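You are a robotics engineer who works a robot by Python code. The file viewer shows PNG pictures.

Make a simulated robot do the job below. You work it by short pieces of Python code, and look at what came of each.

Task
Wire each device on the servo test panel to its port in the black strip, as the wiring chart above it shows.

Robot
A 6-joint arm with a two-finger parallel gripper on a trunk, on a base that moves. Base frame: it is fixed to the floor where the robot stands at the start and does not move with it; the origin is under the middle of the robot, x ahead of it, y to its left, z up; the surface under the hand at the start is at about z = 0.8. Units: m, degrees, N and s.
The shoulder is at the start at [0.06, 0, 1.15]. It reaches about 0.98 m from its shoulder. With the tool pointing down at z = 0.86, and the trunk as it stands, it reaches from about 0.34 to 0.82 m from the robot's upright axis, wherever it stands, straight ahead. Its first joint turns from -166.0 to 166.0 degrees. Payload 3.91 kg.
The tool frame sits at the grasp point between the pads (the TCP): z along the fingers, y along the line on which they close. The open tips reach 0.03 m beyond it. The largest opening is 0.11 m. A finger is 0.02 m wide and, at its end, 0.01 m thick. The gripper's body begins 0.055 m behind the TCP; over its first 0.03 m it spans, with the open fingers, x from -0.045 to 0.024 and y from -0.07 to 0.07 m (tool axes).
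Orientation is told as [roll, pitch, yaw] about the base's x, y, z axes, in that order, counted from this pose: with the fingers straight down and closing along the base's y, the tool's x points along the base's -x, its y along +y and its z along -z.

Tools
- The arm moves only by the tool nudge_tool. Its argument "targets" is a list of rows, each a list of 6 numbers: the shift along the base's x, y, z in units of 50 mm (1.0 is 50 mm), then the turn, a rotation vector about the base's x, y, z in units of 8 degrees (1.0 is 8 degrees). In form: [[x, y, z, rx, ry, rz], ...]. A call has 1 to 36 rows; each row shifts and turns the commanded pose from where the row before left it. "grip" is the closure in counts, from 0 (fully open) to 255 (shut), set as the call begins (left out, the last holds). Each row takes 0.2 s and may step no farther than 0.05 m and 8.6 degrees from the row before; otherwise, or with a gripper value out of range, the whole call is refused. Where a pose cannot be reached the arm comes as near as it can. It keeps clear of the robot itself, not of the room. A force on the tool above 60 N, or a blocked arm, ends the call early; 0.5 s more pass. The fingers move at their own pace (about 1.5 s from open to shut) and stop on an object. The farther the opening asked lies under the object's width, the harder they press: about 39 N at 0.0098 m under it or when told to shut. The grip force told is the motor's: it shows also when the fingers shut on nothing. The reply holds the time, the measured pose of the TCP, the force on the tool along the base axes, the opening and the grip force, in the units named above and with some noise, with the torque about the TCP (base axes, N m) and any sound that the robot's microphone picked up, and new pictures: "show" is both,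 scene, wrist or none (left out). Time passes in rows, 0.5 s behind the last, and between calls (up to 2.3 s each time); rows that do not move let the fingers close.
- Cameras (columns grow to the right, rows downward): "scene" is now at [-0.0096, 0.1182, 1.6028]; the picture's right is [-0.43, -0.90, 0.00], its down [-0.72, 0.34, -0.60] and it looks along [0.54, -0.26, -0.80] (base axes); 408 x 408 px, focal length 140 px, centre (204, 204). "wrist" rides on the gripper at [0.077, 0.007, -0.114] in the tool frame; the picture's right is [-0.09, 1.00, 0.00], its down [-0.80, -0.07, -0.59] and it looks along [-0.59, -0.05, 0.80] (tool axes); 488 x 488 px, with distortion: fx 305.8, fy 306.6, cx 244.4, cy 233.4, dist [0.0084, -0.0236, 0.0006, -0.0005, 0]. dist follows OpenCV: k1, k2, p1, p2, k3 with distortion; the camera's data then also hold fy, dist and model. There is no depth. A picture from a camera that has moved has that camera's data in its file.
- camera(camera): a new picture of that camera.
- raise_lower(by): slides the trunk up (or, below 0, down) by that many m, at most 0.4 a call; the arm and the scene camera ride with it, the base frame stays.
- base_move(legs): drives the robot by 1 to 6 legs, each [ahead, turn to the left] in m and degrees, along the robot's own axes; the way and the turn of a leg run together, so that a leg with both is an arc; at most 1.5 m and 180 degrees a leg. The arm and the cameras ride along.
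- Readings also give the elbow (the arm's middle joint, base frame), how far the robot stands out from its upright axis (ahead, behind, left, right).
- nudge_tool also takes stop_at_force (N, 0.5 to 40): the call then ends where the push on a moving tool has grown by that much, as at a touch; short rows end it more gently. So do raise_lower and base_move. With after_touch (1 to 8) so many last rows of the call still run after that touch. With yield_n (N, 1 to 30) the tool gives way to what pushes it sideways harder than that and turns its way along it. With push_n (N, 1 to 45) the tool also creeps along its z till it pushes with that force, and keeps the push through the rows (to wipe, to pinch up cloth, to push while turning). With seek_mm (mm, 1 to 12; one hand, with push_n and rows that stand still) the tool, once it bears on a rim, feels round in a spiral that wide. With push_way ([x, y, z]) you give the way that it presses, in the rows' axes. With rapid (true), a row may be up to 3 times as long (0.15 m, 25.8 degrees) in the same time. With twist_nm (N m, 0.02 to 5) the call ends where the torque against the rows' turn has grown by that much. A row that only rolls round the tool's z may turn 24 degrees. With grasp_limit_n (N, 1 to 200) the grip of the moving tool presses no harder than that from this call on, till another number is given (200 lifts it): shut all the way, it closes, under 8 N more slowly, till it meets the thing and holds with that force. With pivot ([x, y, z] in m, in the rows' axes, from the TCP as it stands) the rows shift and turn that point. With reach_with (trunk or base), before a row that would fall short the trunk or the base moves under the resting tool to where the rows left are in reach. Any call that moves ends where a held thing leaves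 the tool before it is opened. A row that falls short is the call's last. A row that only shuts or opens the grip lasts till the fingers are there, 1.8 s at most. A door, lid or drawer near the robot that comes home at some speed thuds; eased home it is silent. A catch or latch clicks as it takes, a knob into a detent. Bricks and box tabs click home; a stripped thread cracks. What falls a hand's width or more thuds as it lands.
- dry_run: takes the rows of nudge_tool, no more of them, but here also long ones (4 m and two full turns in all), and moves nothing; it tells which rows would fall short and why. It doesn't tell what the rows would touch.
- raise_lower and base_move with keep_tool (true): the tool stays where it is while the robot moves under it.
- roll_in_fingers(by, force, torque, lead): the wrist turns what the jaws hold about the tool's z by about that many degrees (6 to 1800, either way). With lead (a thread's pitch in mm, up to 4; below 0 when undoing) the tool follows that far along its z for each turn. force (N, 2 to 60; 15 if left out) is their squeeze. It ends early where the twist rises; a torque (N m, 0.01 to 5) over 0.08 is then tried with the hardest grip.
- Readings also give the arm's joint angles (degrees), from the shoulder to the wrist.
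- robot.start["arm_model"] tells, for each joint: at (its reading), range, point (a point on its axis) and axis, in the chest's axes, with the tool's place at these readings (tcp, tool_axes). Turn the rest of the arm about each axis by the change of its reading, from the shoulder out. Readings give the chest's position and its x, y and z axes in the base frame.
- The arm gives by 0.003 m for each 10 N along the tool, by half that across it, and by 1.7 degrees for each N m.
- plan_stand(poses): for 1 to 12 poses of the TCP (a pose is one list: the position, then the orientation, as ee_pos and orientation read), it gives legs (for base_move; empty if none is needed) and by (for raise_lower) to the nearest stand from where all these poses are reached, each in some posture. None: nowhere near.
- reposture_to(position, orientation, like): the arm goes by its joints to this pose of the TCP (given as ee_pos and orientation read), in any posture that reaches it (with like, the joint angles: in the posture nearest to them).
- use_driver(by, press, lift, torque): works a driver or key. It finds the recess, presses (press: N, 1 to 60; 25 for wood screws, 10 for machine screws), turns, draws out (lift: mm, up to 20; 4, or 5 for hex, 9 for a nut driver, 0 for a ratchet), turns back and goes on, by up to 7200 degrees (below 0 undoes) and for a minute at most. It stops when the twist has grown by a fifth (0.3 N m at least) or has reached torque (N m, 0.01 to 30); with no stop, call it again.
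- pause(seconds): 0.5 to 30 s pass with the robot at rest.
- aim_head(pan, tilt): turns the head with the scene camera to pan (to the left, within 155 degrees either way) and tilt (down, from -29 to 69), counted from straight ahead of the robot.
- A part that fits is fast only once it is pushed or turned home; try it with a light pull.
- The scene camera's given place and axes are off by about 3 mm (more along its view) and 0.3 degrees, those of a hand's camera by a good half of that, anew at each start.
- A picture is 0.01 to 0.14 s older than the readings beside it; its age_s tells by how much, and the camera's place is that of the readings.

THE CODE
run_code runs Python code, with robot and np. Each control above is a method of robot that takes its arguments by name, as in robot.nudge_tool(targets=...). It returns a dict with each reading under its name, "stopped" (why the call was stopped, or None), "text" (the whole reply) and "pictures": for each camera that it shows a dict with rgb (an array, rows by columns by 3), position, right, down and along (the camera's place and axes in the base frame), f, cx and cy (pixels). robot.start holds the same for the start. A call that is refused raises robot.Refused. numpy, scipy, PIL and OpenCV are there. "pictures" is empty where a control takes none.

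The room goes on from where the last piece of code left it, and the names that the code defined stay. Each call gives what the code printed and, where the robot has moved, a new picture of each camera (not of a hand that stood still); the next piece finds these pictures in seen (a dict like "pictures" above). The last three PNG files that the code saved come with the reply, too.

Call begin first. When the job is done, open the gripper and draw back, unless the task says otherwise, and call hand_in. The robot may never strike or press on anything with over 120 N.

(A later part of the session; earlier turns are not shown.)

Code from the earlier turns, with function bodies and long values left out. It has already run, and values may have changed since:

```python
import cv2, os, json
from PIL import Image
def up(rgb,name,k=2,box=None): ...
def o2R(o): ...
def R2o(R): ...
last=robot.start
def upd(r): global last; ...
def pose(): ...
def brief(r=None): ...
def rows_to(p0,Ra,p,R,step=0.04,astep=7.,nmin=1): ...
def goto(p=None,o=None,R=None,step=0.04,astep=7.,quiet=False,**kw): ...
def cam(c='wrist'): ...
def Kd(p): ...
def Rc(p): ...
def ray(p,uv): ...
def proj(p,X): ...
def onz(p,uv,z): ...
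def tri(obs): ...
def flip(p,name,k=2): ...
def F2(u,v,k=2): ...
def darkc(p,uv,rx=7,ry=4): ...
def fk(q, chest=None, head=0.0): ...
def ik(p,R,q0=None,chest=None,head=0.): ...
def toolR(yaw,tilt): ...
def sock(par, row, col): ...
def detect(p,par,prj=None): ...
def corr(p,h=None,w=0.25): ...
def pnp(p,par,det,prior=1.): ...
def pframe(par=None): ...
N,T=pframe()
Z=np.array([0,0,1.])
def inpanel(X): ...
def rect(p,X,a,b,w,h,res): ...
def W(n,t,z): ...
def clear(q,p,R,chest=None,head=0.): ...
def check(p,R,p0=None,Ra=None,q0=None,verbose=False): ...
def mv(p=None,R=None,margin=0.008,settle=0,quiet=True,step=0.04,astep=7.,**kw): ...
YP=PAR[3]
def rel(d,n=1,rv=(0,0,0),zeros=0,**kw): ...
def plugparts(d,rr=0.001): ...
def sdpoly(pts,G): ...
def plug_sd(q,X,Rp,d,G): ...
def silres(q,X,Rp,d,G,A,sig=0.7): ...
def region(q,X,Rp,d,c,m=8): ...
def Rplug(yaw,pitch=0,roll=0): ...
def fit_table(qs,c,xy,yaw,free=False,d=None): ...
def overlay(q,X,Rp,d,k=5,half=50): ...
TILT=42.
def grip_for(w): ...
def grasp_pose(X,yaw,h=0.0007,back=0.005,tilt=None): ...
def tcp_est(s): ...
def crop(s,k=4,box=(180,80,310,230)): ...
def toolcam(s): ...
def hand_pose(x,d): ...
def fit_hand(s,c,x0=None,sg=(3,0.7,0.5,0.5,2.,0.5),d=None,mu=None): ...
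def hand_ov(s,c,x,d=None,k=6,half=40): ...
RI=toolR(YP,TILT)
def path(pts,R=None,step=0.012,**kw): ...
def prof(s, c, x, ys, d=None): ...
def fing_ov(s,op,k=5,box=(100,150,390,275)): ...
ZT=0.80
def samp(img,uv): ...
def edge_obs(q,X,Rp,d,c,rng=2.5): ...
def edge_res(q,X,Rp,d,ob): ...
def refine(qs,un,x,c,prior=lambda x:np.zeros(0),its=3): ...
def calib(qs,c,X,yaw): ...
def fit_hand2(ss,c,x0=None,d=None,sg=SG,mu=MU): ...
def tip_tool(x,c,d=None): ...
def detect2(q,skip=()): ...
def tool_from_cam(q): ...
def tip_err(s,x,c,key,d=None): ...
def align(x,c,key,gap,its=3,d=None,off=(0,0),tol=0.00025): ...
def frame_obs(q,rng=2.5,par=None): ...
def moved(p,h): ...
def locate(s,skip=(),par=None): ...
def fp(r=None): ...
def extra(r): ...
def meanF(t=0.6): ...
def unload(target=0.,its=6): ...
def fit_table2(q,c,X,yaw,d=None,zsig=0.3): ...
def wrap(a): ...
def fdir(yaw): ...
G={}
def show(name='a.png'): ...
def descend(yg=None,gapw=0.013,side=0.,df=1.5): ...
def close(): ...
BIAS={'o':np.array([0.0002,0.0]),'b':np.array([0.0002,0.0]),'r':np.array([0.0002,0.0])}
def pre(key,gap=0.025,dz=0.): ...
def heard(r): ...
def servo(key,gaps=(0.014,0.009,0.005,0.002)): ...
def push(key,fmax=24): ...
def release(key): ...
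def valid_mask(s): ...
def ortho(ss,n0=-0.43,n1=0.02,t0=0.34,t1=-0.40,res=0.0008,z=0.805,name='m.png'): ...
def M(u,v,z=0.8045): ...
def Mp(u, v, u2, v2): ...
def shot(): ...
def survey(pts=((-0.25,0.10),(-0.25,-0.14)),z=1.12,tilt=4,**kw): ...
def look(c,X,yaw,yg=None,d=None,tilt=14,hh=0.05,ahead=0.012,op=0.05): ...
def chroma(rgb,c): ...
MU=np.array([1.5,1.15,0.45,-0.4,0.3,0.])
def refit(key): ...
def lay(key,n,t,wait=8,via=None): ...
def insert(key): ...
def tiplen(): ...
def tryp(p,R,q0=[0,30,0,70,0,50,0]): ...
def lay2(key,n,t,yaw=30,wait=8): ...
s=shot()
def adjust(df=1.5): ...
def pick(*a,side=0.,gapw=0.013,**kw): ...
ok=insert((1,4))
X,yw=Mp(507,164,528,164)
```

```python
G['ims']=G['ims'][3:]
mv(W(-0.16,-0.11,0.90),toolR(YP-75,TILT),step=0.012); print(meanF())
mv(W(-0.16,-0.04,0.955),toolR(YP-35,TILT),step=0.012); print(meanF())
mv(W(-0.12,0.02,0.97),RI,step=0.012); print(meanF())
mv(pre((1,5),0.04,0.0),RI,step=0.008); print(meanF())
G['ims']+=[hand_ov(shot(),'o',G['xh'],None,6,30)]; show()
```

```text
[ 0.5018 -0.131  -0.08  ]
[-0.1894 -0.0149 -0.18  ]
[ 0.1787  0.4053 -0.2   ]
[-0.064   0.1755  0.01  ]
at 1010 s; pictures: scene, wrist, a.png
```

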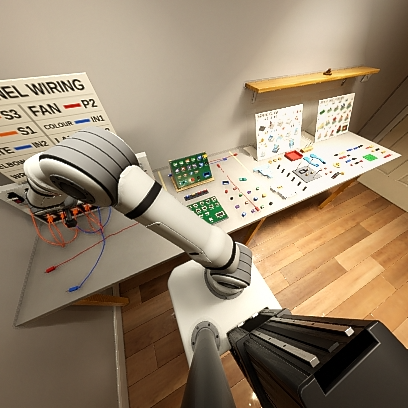

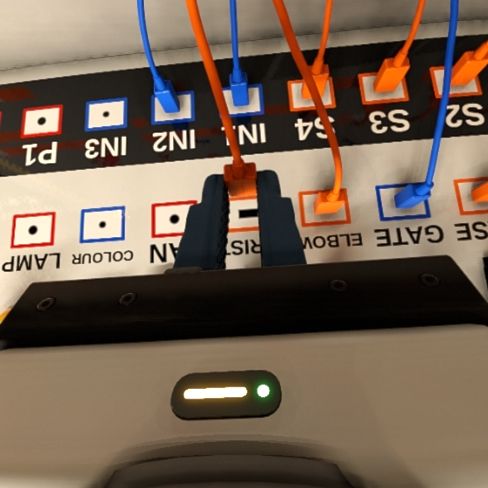

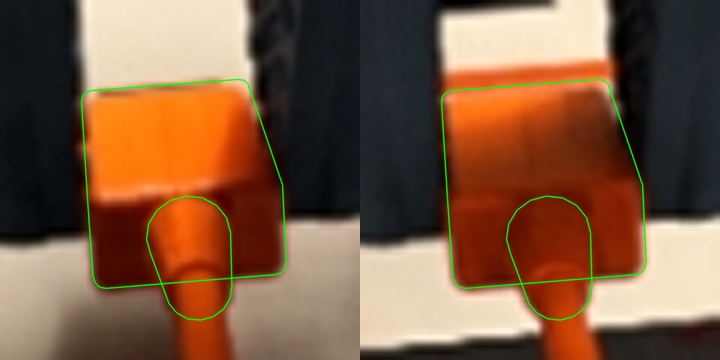

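```python
G['ims']=[]
ok=insert((1,5))
if ok: survey(((-0.36,0.05),(-0.28,-0.17)),z=1.18,res=0.001)
```

```text
servo [-30.8   0.7   0.2] [-14.   -0.5  -0.8] [-8.9 -0.4  0.5] [-5.1 -0.6  0.2] [-1.7  0.8  0.9] ang [ 0.2 -0.1 -0.2] 257
in [2.3 0.  0.6] [-1.9 -1.2 -1.8] False []
  [3.4 0.4 0.6] [-5.2 -1.1 -2.4] [];  [5.  0.2 0.6] [-8.5 -1.5 -0.3] [];  [9.2 0.2 0.6] [-8.6 -1.3 -1.7] ['heard: snap'];  [9.8 0.2 0.6] [-8.6 -0.5 -1.6] [];  [9.9 0.2 0.6] [-11.7  -1.7  -0.1] [];  [9.9 0.2 0.6] [-16.1  -2.7  -0.9] [];
snap True hand now [-0.1  1.2 -0.3 -0.5  0.5  0.3]
pull [ 2.3 -1.1  1.3] [9.9 0.2 0.6]
at 1050 s; pictures: scene, wrist, a.png, m.png
```

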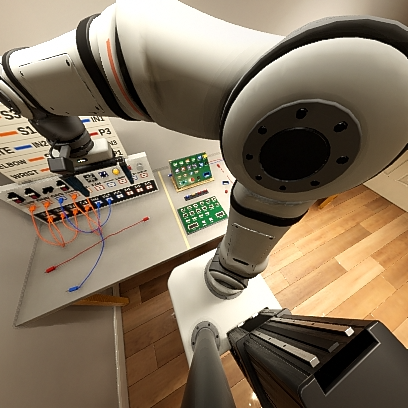

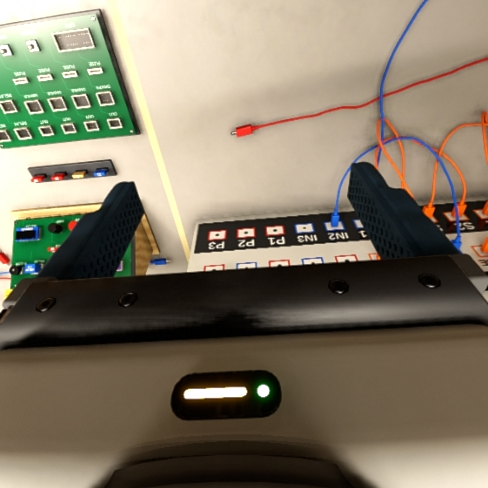

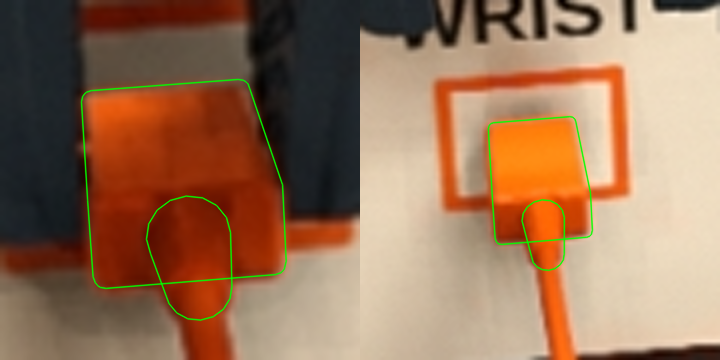

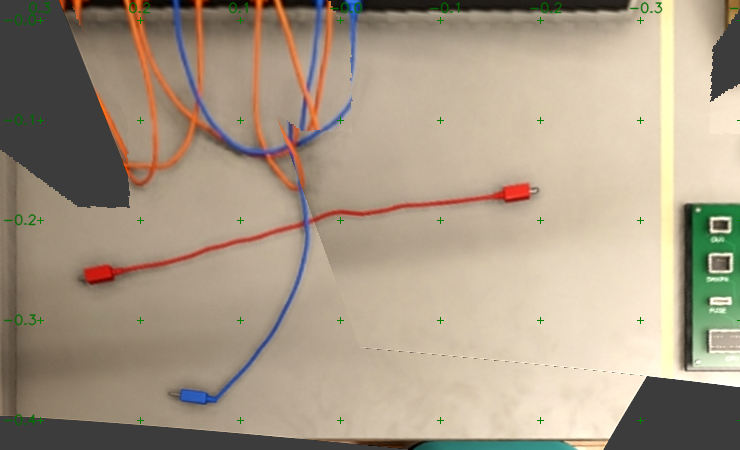

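```python
X,yw=Mp(516,192,538,190)
mv(X+Z*0.2-N*0.02,toolR(YP-70,10),grip=grip_for(0.05))
pick('r',X,yw); G['ims']=G['ims'][1:]+[tiplen()]; show(); brief()
```

```text
look [-0.1712 -0.1752  0.8056] -81.0 [0.12, 0.44, 93.0]
touch z 0.8295 0.8295 plug [ 3.1  2.3  1.2  0.2 -0.   0.4] 0.16 69
opening 0.0125 0.0117 35.4 hand [ 6.16  0.88  0.44 -0.64  0.31  0.03] 0.34 40 free [ 6.   0.9  0.4 -0.7  0.6  0. ]
t 1066.1 pos [0.5728, -0.0383, 0.8445] o [0.2, -41.7, -85.8] F [0.0, 0.3, -0.6] T [-0.02, -0.02, -0.01] op 0.0117 ff 35.4 q [-45.8, 42.9, 0.0, 99.5, -34.5, 69.8, 149.0] stop None []
at 1066 s; pictures: scene, wrist, a.png
```

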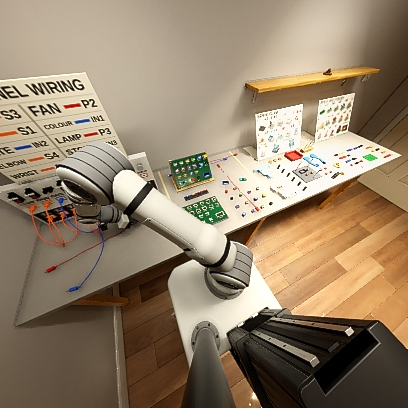

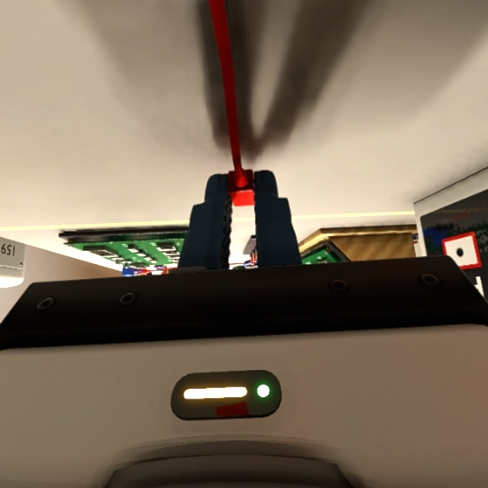

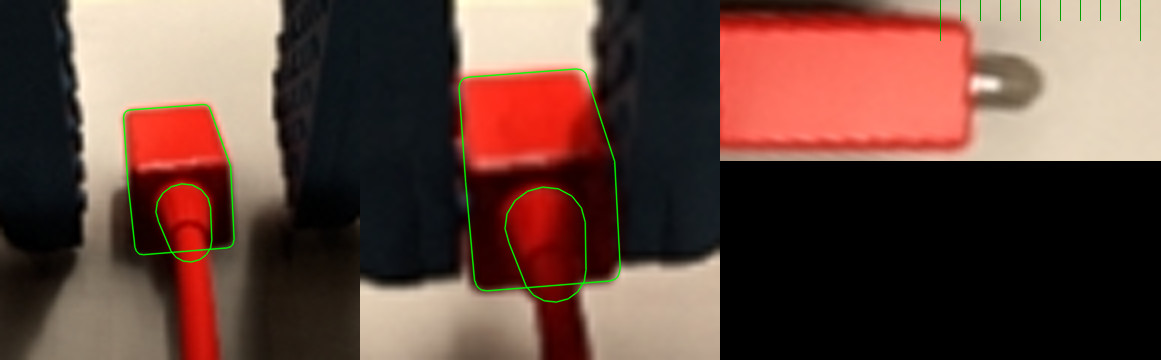

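```python
G['xh']=np.array([5.0,1.05,0.85,-0.5,0.3,0])
mv(W(-0.19,-0.26,0.92),toolR(YP-70,TILT),step=0.008)
mv(W(-0.20,-0.28,1.08),toolR(YP-45,TILT),step=0.008)
s1_=cam('scene')
mv(W(-0.20,-0.24,1.29),toolR(YP-10,TILT),step=0.008); upd(robot.pause(seconds=3))
s2_=cam('scene'); Image.fromarray(np.hstack([cv2.resize(s['rgb'][110:310,10:200],None,fx=3,fy=3,interpolation=cv2.INTER_CUBIC) for s in (s1_,s2_)])).save('a.png')
```

```text
at 1084 s; pictures: scene, wrist, a.png
```

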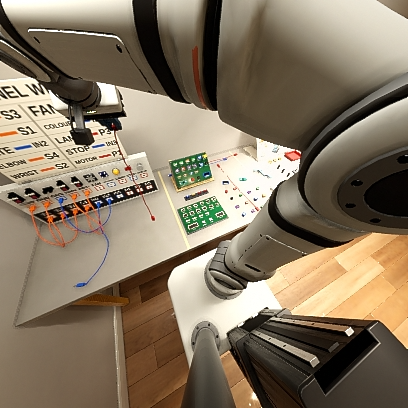

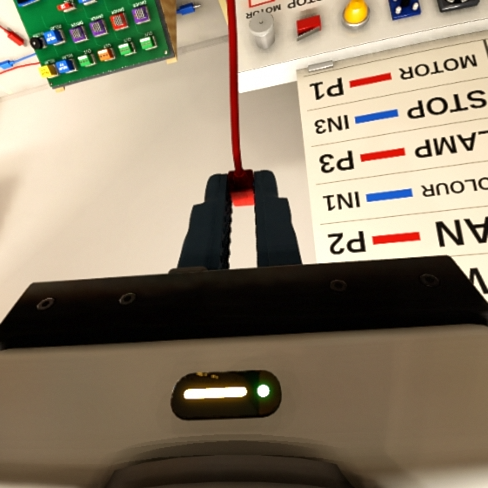

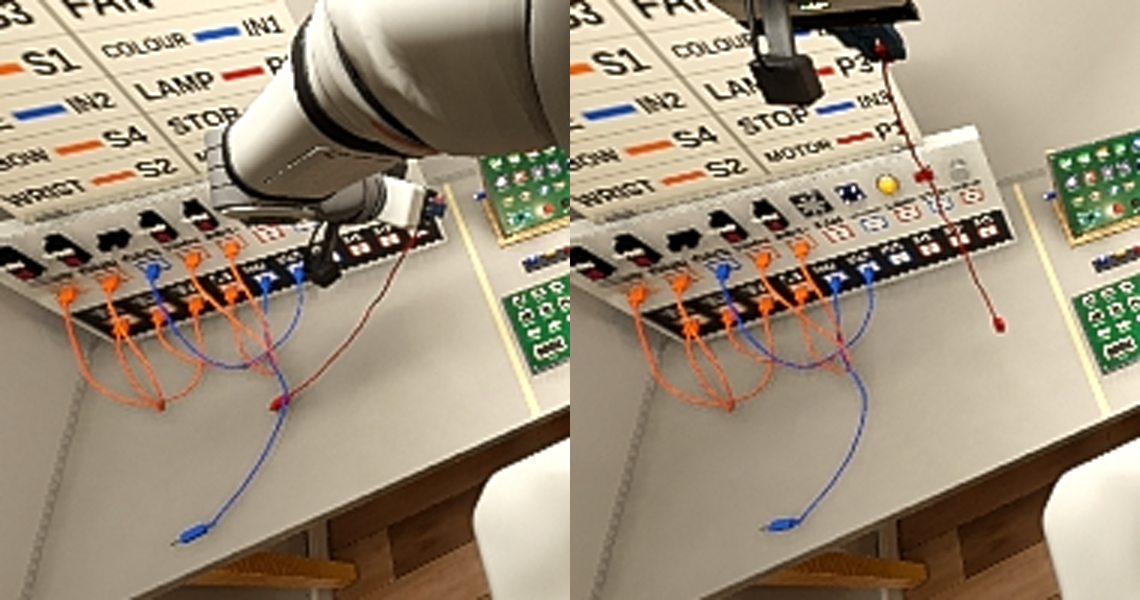

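```python
BIAS['r']=np.array([0.0001,0.0002])
mv(W(-0.27,-0.10,1.29),toolR(YP+30,TILT),step=0.008,astep=3)
lay2((0,8),-0.355,-0.01,yaw=50)
G['ims']=[hand_ov(G['s0'],'r',G['xh'],None,6,30),hand_ov(shot(),'r',G['xh'],None,6,30)]
ok=insert((0,8))
if ok: survey(((-0.36,0.05),(-0.30,-0.17)),z=1.18,res=0.001)
```

```text
servo [-31.4  -1.3  -1.1] [-12.    0.8   0.3] [-9.1 -0.3  0.5] [-5.6  1.1  0.5] [-1.9 -1.1 -0.5] ang [-0.2 -0.3 -0.1] 124
in [ 2.8 -0.6  0.4] [-1.   1.7 -0.2] False []
  [ 4.6 -0.6  0.5] [-4.9  0.5  0.4] [];  [ 6.9 -0.5  0.4] [-7.5 -1.   2.4] [];  [ 9.3 -0.5  0.4] [-7.9 -1.5  3. ] [];  [11.2 -0.5  0.3] [-10.7  -0.1  -0.4] ['heard: snap'];  [11.2 -0.5  0.3] [-14.3  -0.3   1.4] [];
snap True hand now [ 4.8  0.9  0.4 -0.5  0.5  0.1]
pull [ 3.5 -1.7  0. ] [11.2 -0.5  0.4]
at 1153 s; pictures: scene, wrist, a.png, m.png
```

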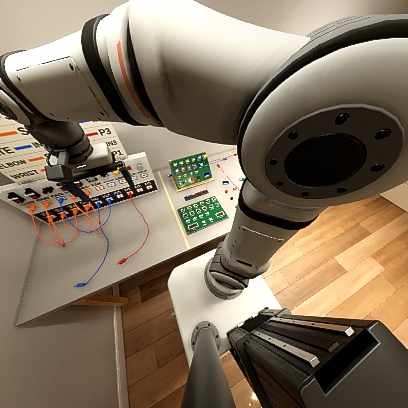

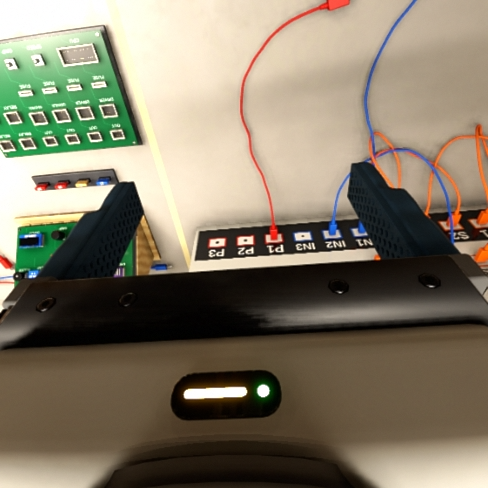

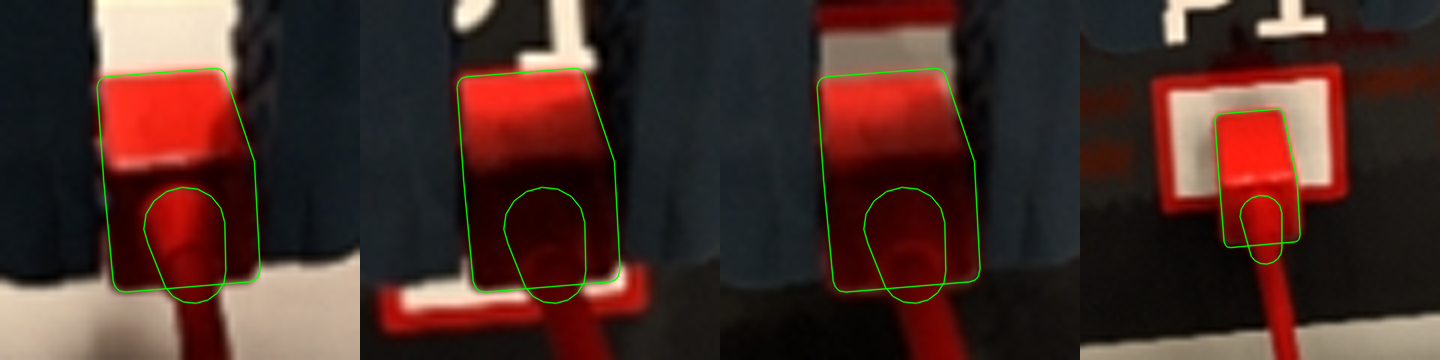

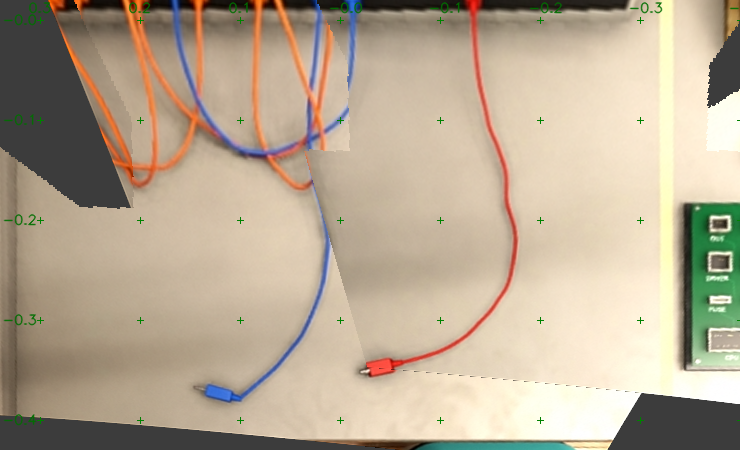

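```python
mv(W(-0.2,-0.45,1.12),toolR(YP,4)); mv(W(-0.30,-0.74,1.08),toolR(YP,2),grip=0); sN0=shot()
ortho([sN0],n0=-0.43,n1=-0.03,t0=-0.55,t1=-0.95,res=0.0007,z=0.806,name='m.png')
mv(W(-0.02,-0.745,0.96),toolR(YP,14),grip=grip_for(0.05))
pick('r',W(0.063,-0.735,0.8056),YP); show(); brief()
```

```text
look [ 0.0614 -0.7355  0.8055] 2.7 [0.13, 0.2, 93.0]
touch z 0.8295 0.8295 plug [ 2.4  0.8  0.8  0.5  0.  -0.1] 0.15 68
opening 0.0125 0.0119 34.5 hand [ 3.39  1.03  0.45 -0.72  0.31  0.05] 0.41 43 free [ 3.3  1.   0.4 -0.8  0.5  0.1]
t 1173.2 pos [0.7458, -0.6352, 0.8423] o [0.0, -42.0, -1.9] F [0.8, -0.3, -0.1] T [0.01, 0.04, -0.01] op 0.0119 ff 34.5 q [33.6, 46.1, 0.0, 92.7, 78.2, 23.6, -105.4] stop None []
at 1173 s; pictures: scene, wrist, m.png, a.png
```

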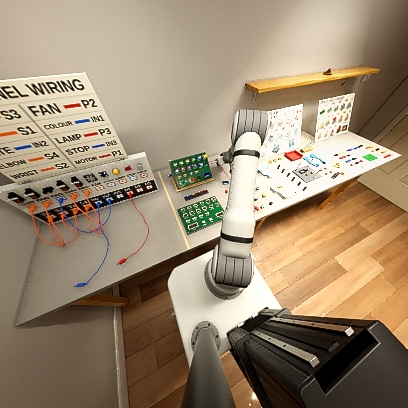

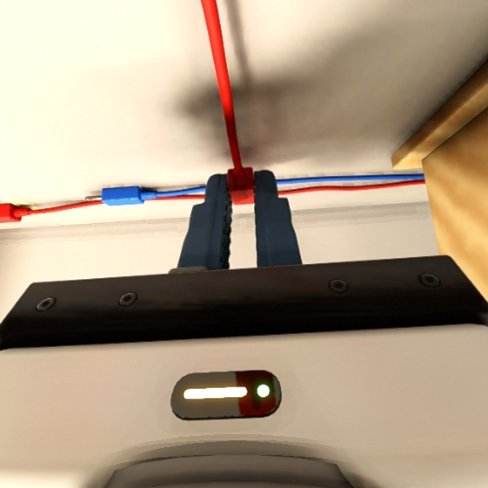

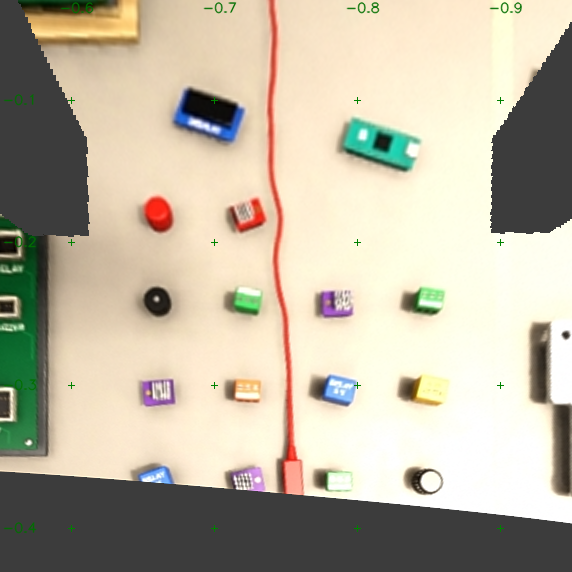

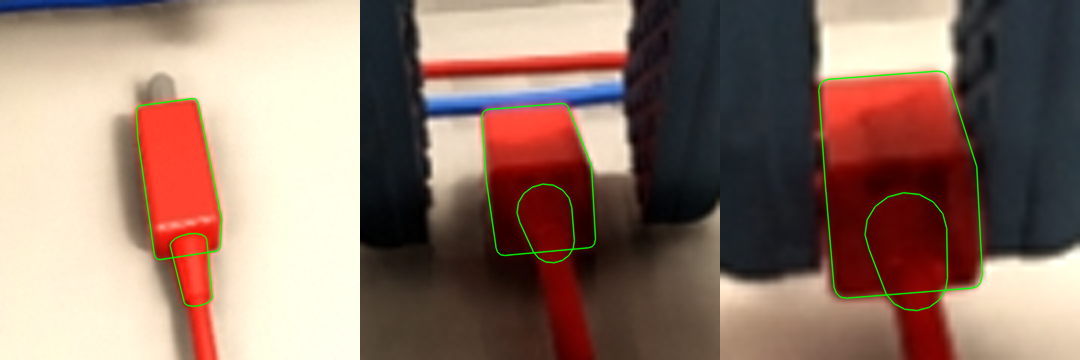

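```python
PE=[(0.03,-0.738,0.90,0),(-0.075,-0.745,1.0,0),(-0.185,-0.75,1.1,0),(-0.29,-0.754,1.2,0),(-0.345,-0.755,1.238,0),(-0.352,-0.755,1.32,0)]
p0,Ra=pose(); q=None; rows=[]
for n,t,z,yw in PE:
    p=W(n,t,z); R=toolR(YP+yw,TILT); q,w,bad=check(p,R,p0,Ra,q,verbose=True); rows+=rows_to(p0,Ra,p,R,1,90); p0,Ra=p,R
print(robot.dry_run(targets=[[float(x) for x in r] for r in rows])['text'])
```

```text
[ 34.  39.   0.  96.  70.  23. -95.] {'d': np.float64(0.02), 'w': 'body/stand'} set()
[ 41.  22.   0. 108.  60.  30. -89.] {'d': np.float64(0.0607), 'w': 'body/stand'} set()
[ 52.   5.   0. 113.  49.  44. -83.] {'d': np.float64(0.1528), 'w': 'tip/stand'} set()
[ 65.  -6.   0. 109.  43.  63. -80.] {'d': np.float64(0.1706), 'w': 'upper/table'} set()
[ 73.  -9.   0. 106.  42.  73. -82.] {'d': np.float64(0.1706), 'w': 'upper/table'} set()
[ 75.  -8.   0.  93.  40.  83. -75.] {'d': np.float64(0.1706), 'w': 'upper/table'} set()
every row is in reach
at 1173 s; pictures: scene, wrist
```

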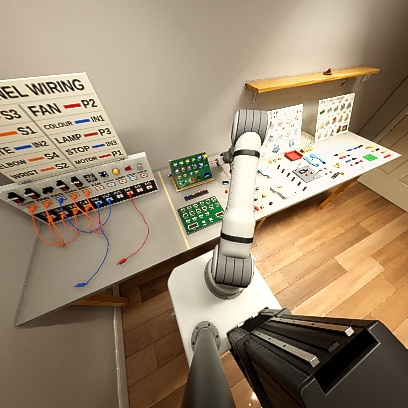

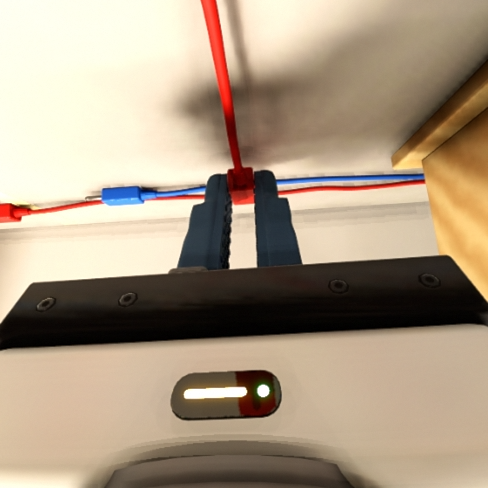

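```python
ims=[]
def scrop(X,h=45,k=4):
    s=cam('scene'); c=proj(s,X).astype(int); c=np.clip(c,h,408-h); return cv2.resize(s['rgb'][c[1]-h:c[1]+h,c[0]-h:c[0]+h],None,fx=k,fy=k,interpolation=cv2.INTER_CUBIC)
for i,(n,t,z,yw) in enumerate(PE[:4]):
    path([W(n,t,z)],RI,step=0.007)
    if i>=1: ims.append(scrop(W(-0.24,-0.75,0.85)))
Image.fromarray(np.hstack(ims)).save('a.png')
```

```text
at 1190 s; pictures: scene, wrist, a.png
```

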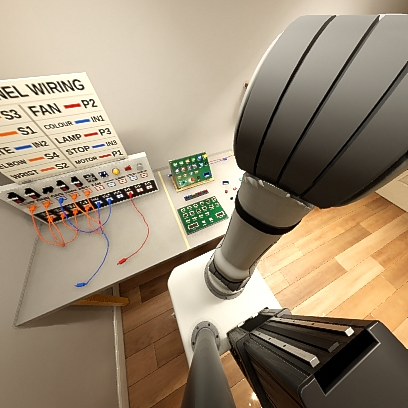

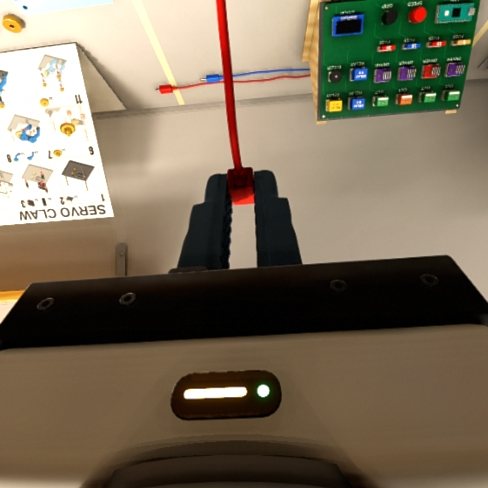

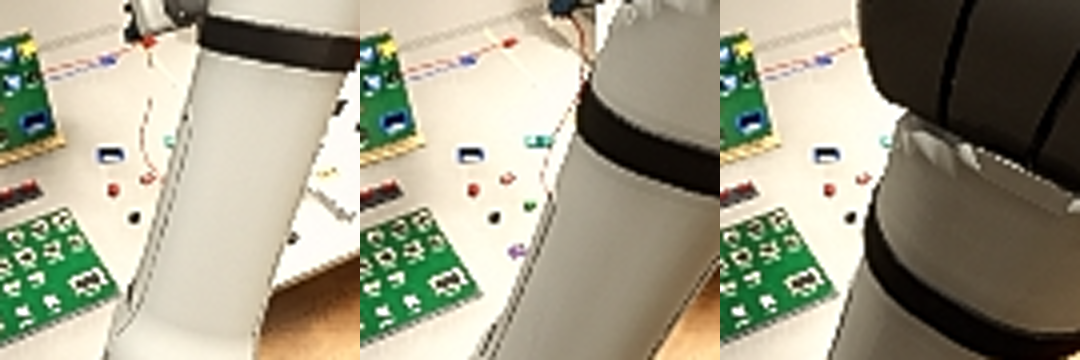

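```python
path([W(*PE[4][:3])],RI,step=0.005); path([W(-0.352,-0.755,1.275)],RI,step=0.004); path([W(-0.352,-0.755,1.33)],RI,step=0.008); upd(robot.pause(seconds=3))
path([W(-0.2,-0.62,1.33),W(-0.19,-0.42,1.33),W(-0.2,-0.22,1.32)],RI,step=0.008); brief()
s=cam('scene'); up(s['rgb'],'a.png',3,(20,90,300,300))
```

```text
Traceback (most recent call last):
  File "code83", line 3, in <module>
    path([W(-0.2,-0.62,1.33),W(-0.19,-0.42,1.33),W(-0.2,-0.22,1.32)],RI,step=0.008); brief()
    ~~~~^^^^^^^^^^^^^^^^^^^^^^^^^^^^^^^^^^^^^^^^^^^^^^^^^^^^^^^^^^^^^^^^^^^^^^^^^^^
  File "code23", line 6, in path
    if bad or w['d']<0.008: raise RuntimeError(f'path {p} {np.round(q)} {w} {bad}')
                            ^^^^^^^^^^^^^^^^^^^^^^^^^^^^^^^^^^^^^^^^^^^^^^^^^^^^^^^
RuntimeError: path [ 0.5389 -0.3001  1.33  ] [ -0. -20.   0. 102.  -0.  57.   1.] {'d': np.float64(0.1708), 'w': 'upper/table'} {'limit'}
at 1200 s; pictures: scene, wrist
```

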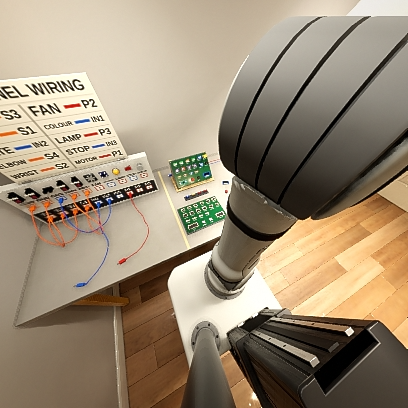

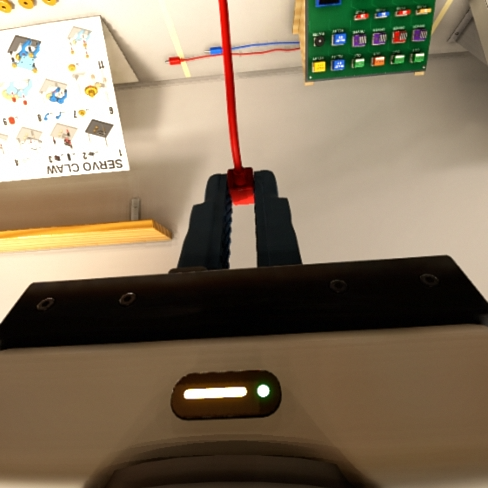

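```python
path([W(-0.17,-0.65,1.345),W(-0.125,-0.45,1.35),W(-0.14,-0.22,1.33)],RI,step=0.008); brief()
for yaw in (-60,-40,-20,0,60,90):
    hp=W(-0.355,-0.135,0)+0.025*fdir(YP+yaw); print(yaw,end=' '); check(hp+Z*1.27,toolR(YP+yaw,TILT),verbose=True)
s=cam('scene'); up(s['rgb'],'a.png',3,(20,90,300,300))
```

```text
t 1217.8 pos [0.6015, -0.1074, 1.3323] o [0.2, -42.0, -4.6] F [0.3, 0.0, 0.5] T [-0.02, 0.04, -0.01] op 0.0119 ff 34.0 q [-32.6, -5.3, 0.0, 88.6, -24.3, 61.9, 37.8] stop None []
-60 [-66.   2.   0.  91. -36. 111. 120.] {'d': np.float64(0.164), 'w': 'tip/chart'} set()
-40 [-68.  -3.   0.  96. -40. 100. 106.] {'d': np.float64(0.1676), 'w': 'tip/chart'} set()
-20 [-69.  -9.   0. 101. -42.  88.  91.] {'d': np.float64(0.1667), 'w': 'tip/chart'} set()
0 [-68. -14.   0. 106. -40.  74.  75.] {'d': np.float64(0.1664), 'w': 'tip/chart'} set()
60 [-48. -22.   0. 112.  11.  49. -16.] {'d': np.float64(0.164), 'w': 'tip/chart'} {'limit'}
90 [-37. -17.   0. 109.  36.  65. -61.] {'d': np.float64(0.1548), 'w': 'tip/chart'} {'limit'}
at 1220 s; pictures: scene, wrist, a.png
```

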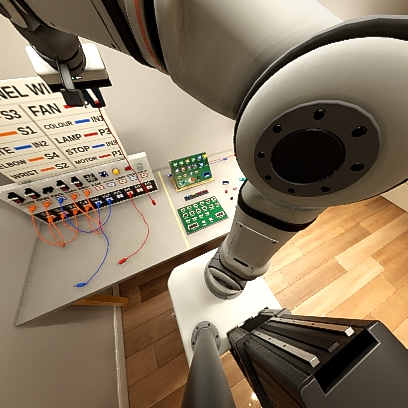

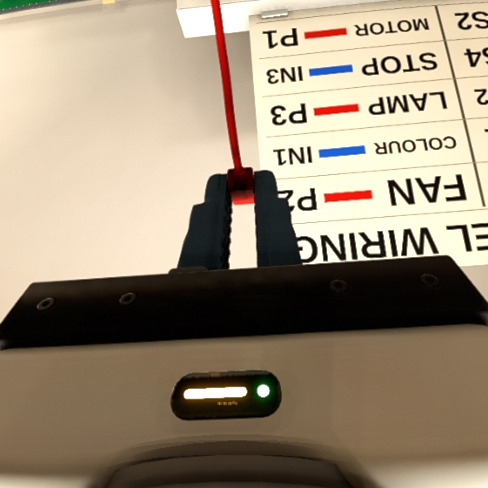

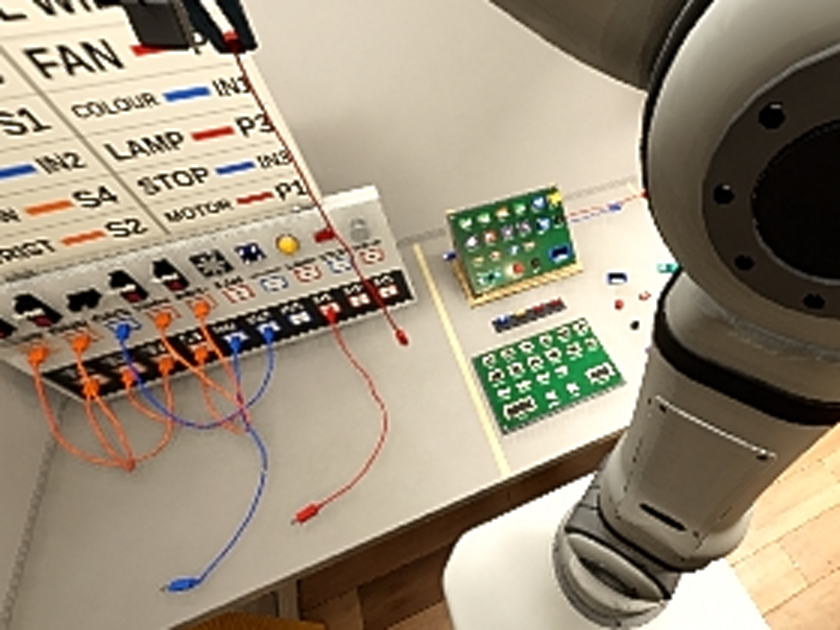

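```python
mv(W(-0.14,-0.22,1.30),RI,step=0.008)
r=upd(robot.raise_lower(by=-0.08,keep_tool=True)); brief()
lay2((0,10),-0.355,-0.135,yaw=-25); brief()
G['xh']=np.array([2.9,1.2,0.6,-0.5,0.3,0]); BIAS['r']=np.array([-0.0001,0.0002])
G['ims']=[hand_ov(G['s0'],'r',G['xh'],None,6,30),hand_ov(shot(),'r',G['xh'],None,6,30)]
ok=insert((0,10))
if ok: survey(((-0.34,0.05),(-0.30,-0.17)),z=1.18,res=0.001)
```

```text
t 1225.3 pos [0.6057, -0.1039, 1.2994] o [-0.3, -41.9, -4.4] F [-0.9, -1.0, -0.2] T [-0.03, -0.04, 0.0] op 0.0119 ff 34.1 q [-33.1, -2.4, 0.0, 77.7, -23.3, 69.6, 34.6] stop None []
t 1250.8 pos [0.6584, -0.1341, 0.909] o [0.0, -42.4, -4.7] F [-1.0, 0.3, -0.3] T [0.02, 0.02, 0.04] op 0.0119 ff 34.0 q [-25.8, 12.3, 0.0, 124.3, -76.1, 17.8, 95.5] stop None []
servo [-31.4  -0.1  -0.2] [-14.1   0.    1. ] [-8.8 -1.2  0.8] [-6.   0.2  0.7] [-0.8  0.3 -0.5] ang [0.1 0.1 0.4] 57
in [ 2.  -0.5 -0. ] [ 0.3  0.3 -1.8] False []
  [ 4.1 -0.4 -0.1] [-2.6  0.4 -0.4] [];  [ 5.7 -0.4 -0. ] [-5.3 -1.3 -0.8] [];  [ 8.8 -0.4  0. ] [-8.2 -1.6 -0.7] [];  [11.2 -0.4 -0.1] [-9.7 -0.4 -1.1] ['heard: snap'];  [11.2 -0.3 -0.1] [-13.3  -0.   -2.3] [];
snap True hand now [ 2.9  0.9  0.4 -0.4  0.5  0. ]
pull [ 2.6  0.  -2.5] [11.3 -0.3 -0.1]
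at 1292 s; pictures: scene, wrist, a.png, m.png
```

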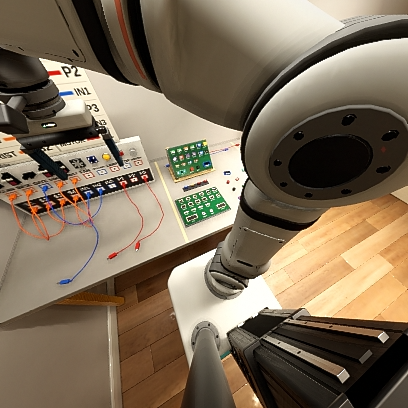

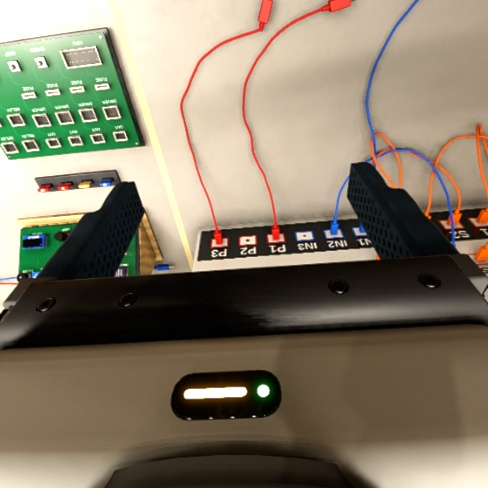

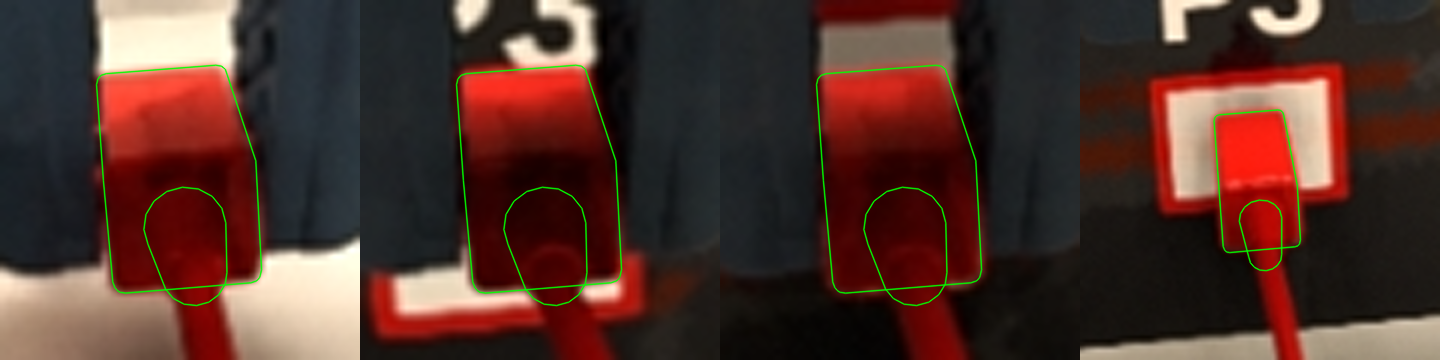

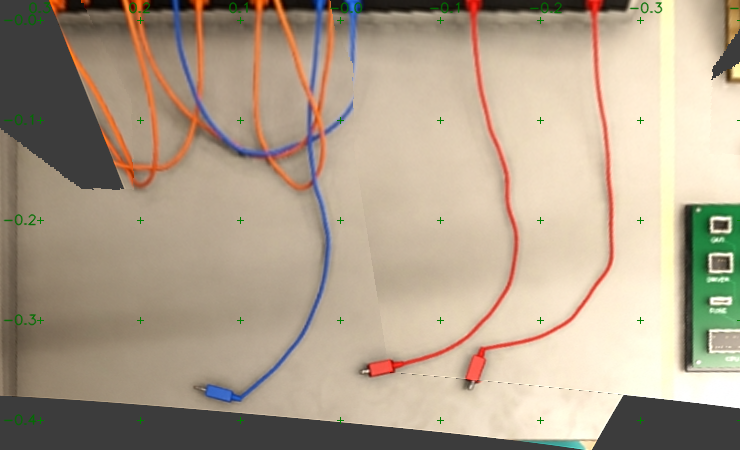

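```python
mv(W(-0.2,-0.45,1.12),toolR(YP,4)); mv(W(-0.30,-0.74,1.08),toolR(YP,2),grip=0); sN1=shot()
a=ortho([sN0],n0=-0.39,n1=-0.07,t0=-0.6,t1=-0.9,res=0.0007,z=0.806); b=ortho([sN1],n0=-0.39,n1=-0.07,t0=-0.6,t1=-0.9,res=0.0007,z=0.806)
Image.fromarray(np.hstack([a,b])).save('a.png')
mv(W(0.0,-0.78,0.95),toolR(YP,20),grip=255)
mv(*grasp_pose(W(0.135,-0.81,0.8),YP,0.06,0,28),quiet=False); s=shot()
ortho([s],n0=0.0,n1=0.2,t0=-0.64,t1=-0.98,res=0.0004,z=0.802); sF=s
```

```text
t 1299.7 pos [0.8254, -0.7139, 0.8914] o [0.0, -28.1, -4.3] F [-0.4, 0.5, -0.5] T [-0.01, -0.01, -0.01] op 0.0002 ff 20.4 q [32.6, 57.5, 0.0, 43.2, 17.6, 56.4, -39.2] stop None []
at 1300 s; pictures: scene, wrist, a.png, m.png
```

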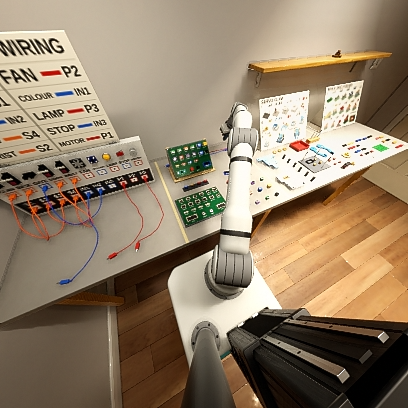

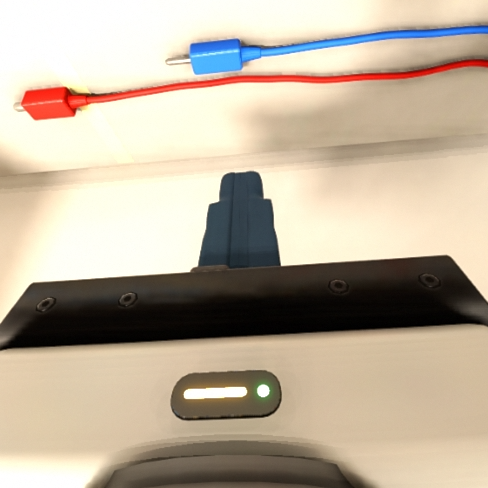

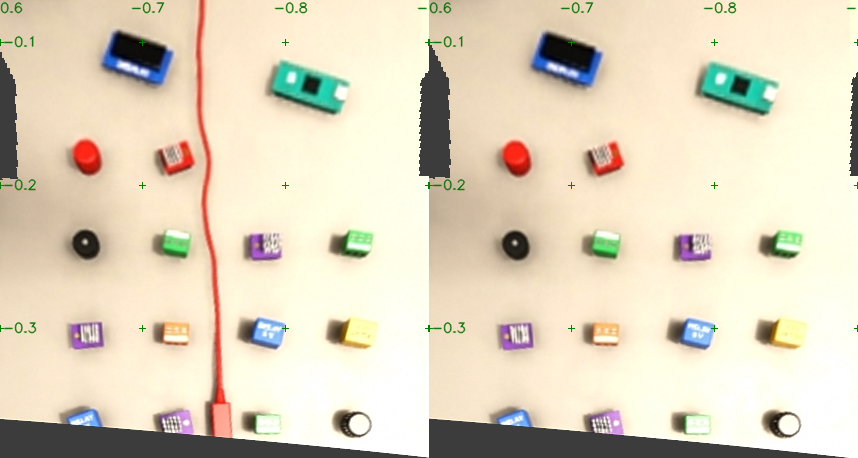

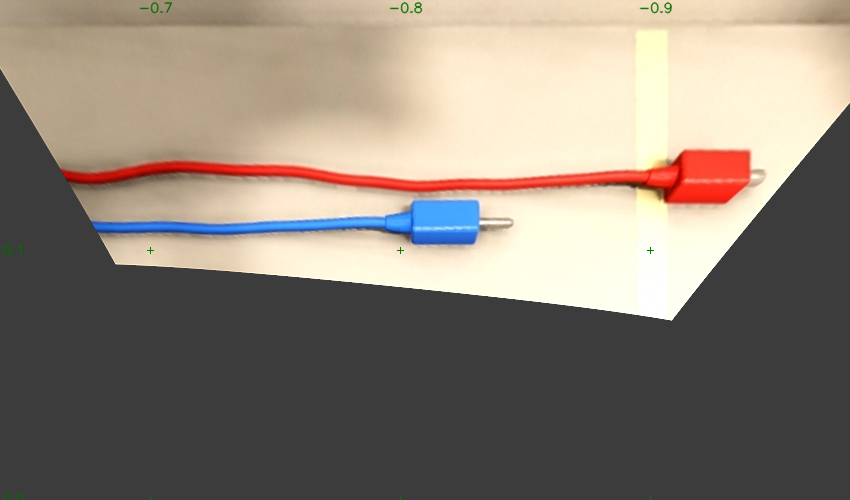

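```python
def corner_pose(n,t,h,yaw,tilt):
    R=toolR(YP+yaw,tilt); return W(n,t,ZT+h)-R@np.array([0.01,0.0012,0.03]),R
p,R=corner_pose(0.1185,-0.778,0.015,0,35); mv(p,R,step=0.015,settle=1)
s=shot(); pe,Re=tcp_est(s); dv=p-pe; print(dv); dv[2]=-0.008
rel(dv,n=3,stop_at_force=3); r=rel(-Z*0.011,n=14,stop_at_force=2.5); brief(); print('expected',p[2]-0.015)
s=shot(); Image.fromarray(crop(s,4,(130,100,350,230))).save('a.png')
```

```text
[-0.0002 -0.0012 -0.0007]
t 1307.0 pos [0.8141, -0.6812, 0.8293] o [-0.2, -35.0, -4.6] F [-0.2, 0.0, 1.9] T [0.04, 0.0, 0.01] op 0.0002 ff 20.9 q [31.9, 51.5, 0.0, 66.7, 31.1, 35.0, -52.9] stop stopped in row 11: the force on the tool changed by as much as was asked; the commanded pose now lies on the row's line, as far along as the tool got []
expected 0.8303103256921802
at 1307 s; pictures: scene, wrist, a.png
```

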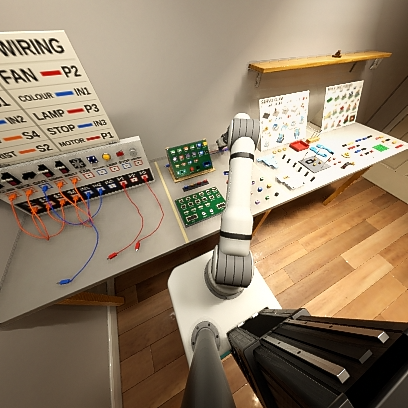

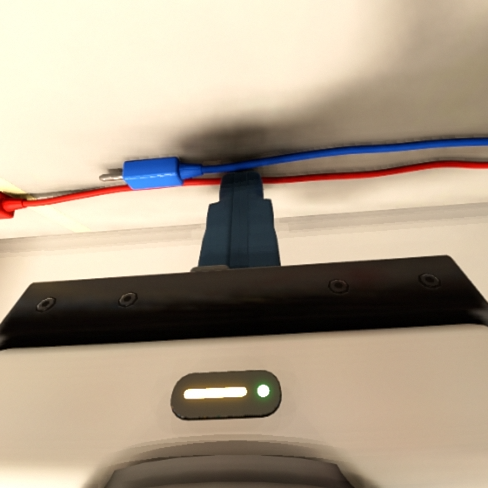

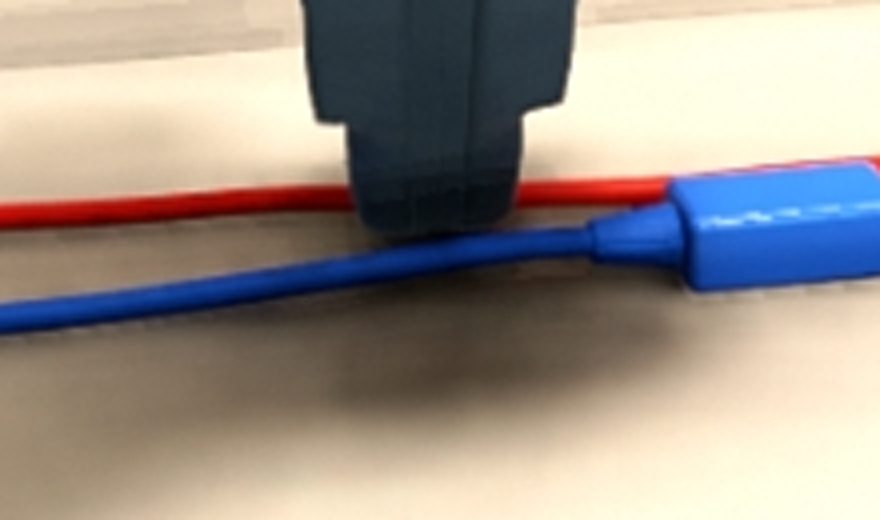

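```python
rel(Z*0.0004); ims=[]
for i in range(2):
    r=rel(-N*0.037-T*0.02,n=12,stop_at_force=7); brief(); ims.append(crop(shot(),2,(110,70,370,250)))
rel(N*0.004); rel(Z*0.07,n=5); s=shot(); ortho([s],n0=-0.05,n1=0.2,t0=-0.64,t1=-0.98,res=0.0005,z=0.804)
Image.fromarray(np.hstack(ims)).save('a.png')
```

```text
t 1309.4 pos [0.799, -0.6863, 0.8301] o [-0.2, -34.9, -4.8] F [-1.1, -1.0, 1.2] T [-0.03, 0.01, -0.01] op 0.0002 ff 20.7 q [32.9, 50.2, 0.0, 69.2, 32.6, 34.4, -55.3] stop stopped in row 6: the force on the tool changed by as much as was asked; the commanded pose now lies on the row's line, as far along as the tool got []
t 1310.9 pos [0.797, -0.6878, 0.8295] o [-0.1, -35.0, -4.7] F [0.3, -1.2, 1.5] T [0.0, -0.03, -0.03] op 0.0002 ff 20.4 q [33.1, 50.1, 0.0, 69.5, 32.9, 34.4, -55.7] stop stopped in row 3: the force on the tool changed by as much as was asked; the commanded pose now lies on the row's line, as far along as the tool got []
at 1314 s; pictures: scene, wrist, m.png, a.png
```

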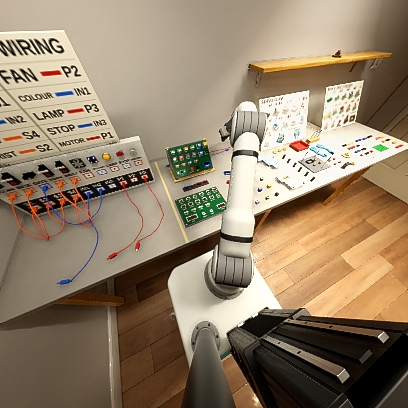

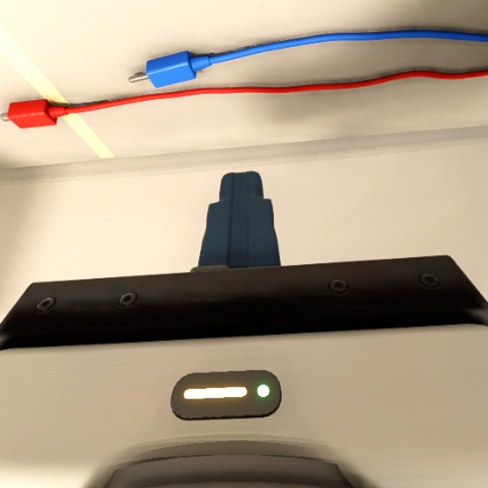

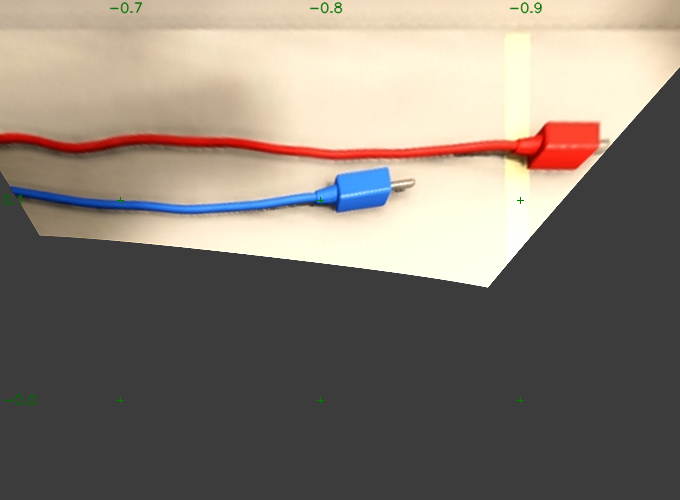

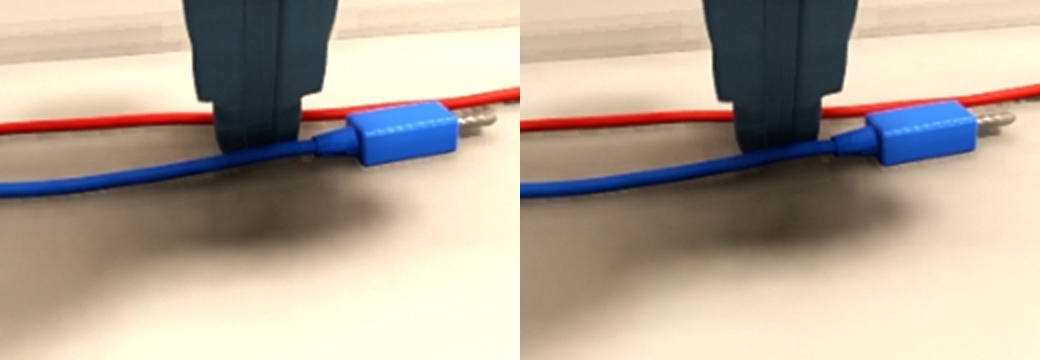

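```python
p,R=corner_pose(0.111,-0.787,0.015,0,22); mv(p,R,step=0.015,settle=1)
s=shot(); pe,Re=tcp_est(s); dv=p-pe; dv[2]=-0.008
rel(dv,n=3,stop_at_force=3); r=rel(-Z*0.011,n=14,stop_at_force=2.5); brief(); print('expected',p[2]-0.015)
rel(Z*0.0014); ims=[]
for i in range(3):
    r=rel(-N*0.024-T*0.012,n=8,stop_at_force=7); print(inpanel(np.array(r['ee_pos'])),fp(),bool(r['stopped'])); ims.append(crop(shot(),1.5,(110,70,370,250)))
    if r['stopped']: rel(Z*0.0007)
rel(N*0.004); rel(Z*0.07,n=5); s=shot(); ortho([s],n0=-0.05,n1=0.2,t0=-0.64,t1=-0.98,res=0.0005,z=0.804)
Image.fromarray(np.hstack(ims)).save('a.png')
```

```text
t 1320.2 pos [0.808, -0.69, 0.8309] o [-0.3, -22.0, -4.4] F [-0.4, 0.3, 1.1] T [-0.02, -0.02, -0.02] op 0.0002 ff 19.9 q [31.0, 56.5, 0.0, 53.0, 13.6, 52.0, -37.1] stop stopped in row 11: the force on the tool changed by as much as was asked; the commanded pose now lies on the row's line, as far along as the tool got []
expected 0.8315615815711628
[ 0.0858 -0.8012  0.8329] [0.2 0.3 0.5] False
[ 0.0608 -0.811   0.8347] [ 0.5 -0.1  0.4] False
[ 0.0374 -0.8244  0.8334] [-0.  -0.7 -0.1] False
at 1331 s; pictures: scene, wrist, m.png, a.png
```

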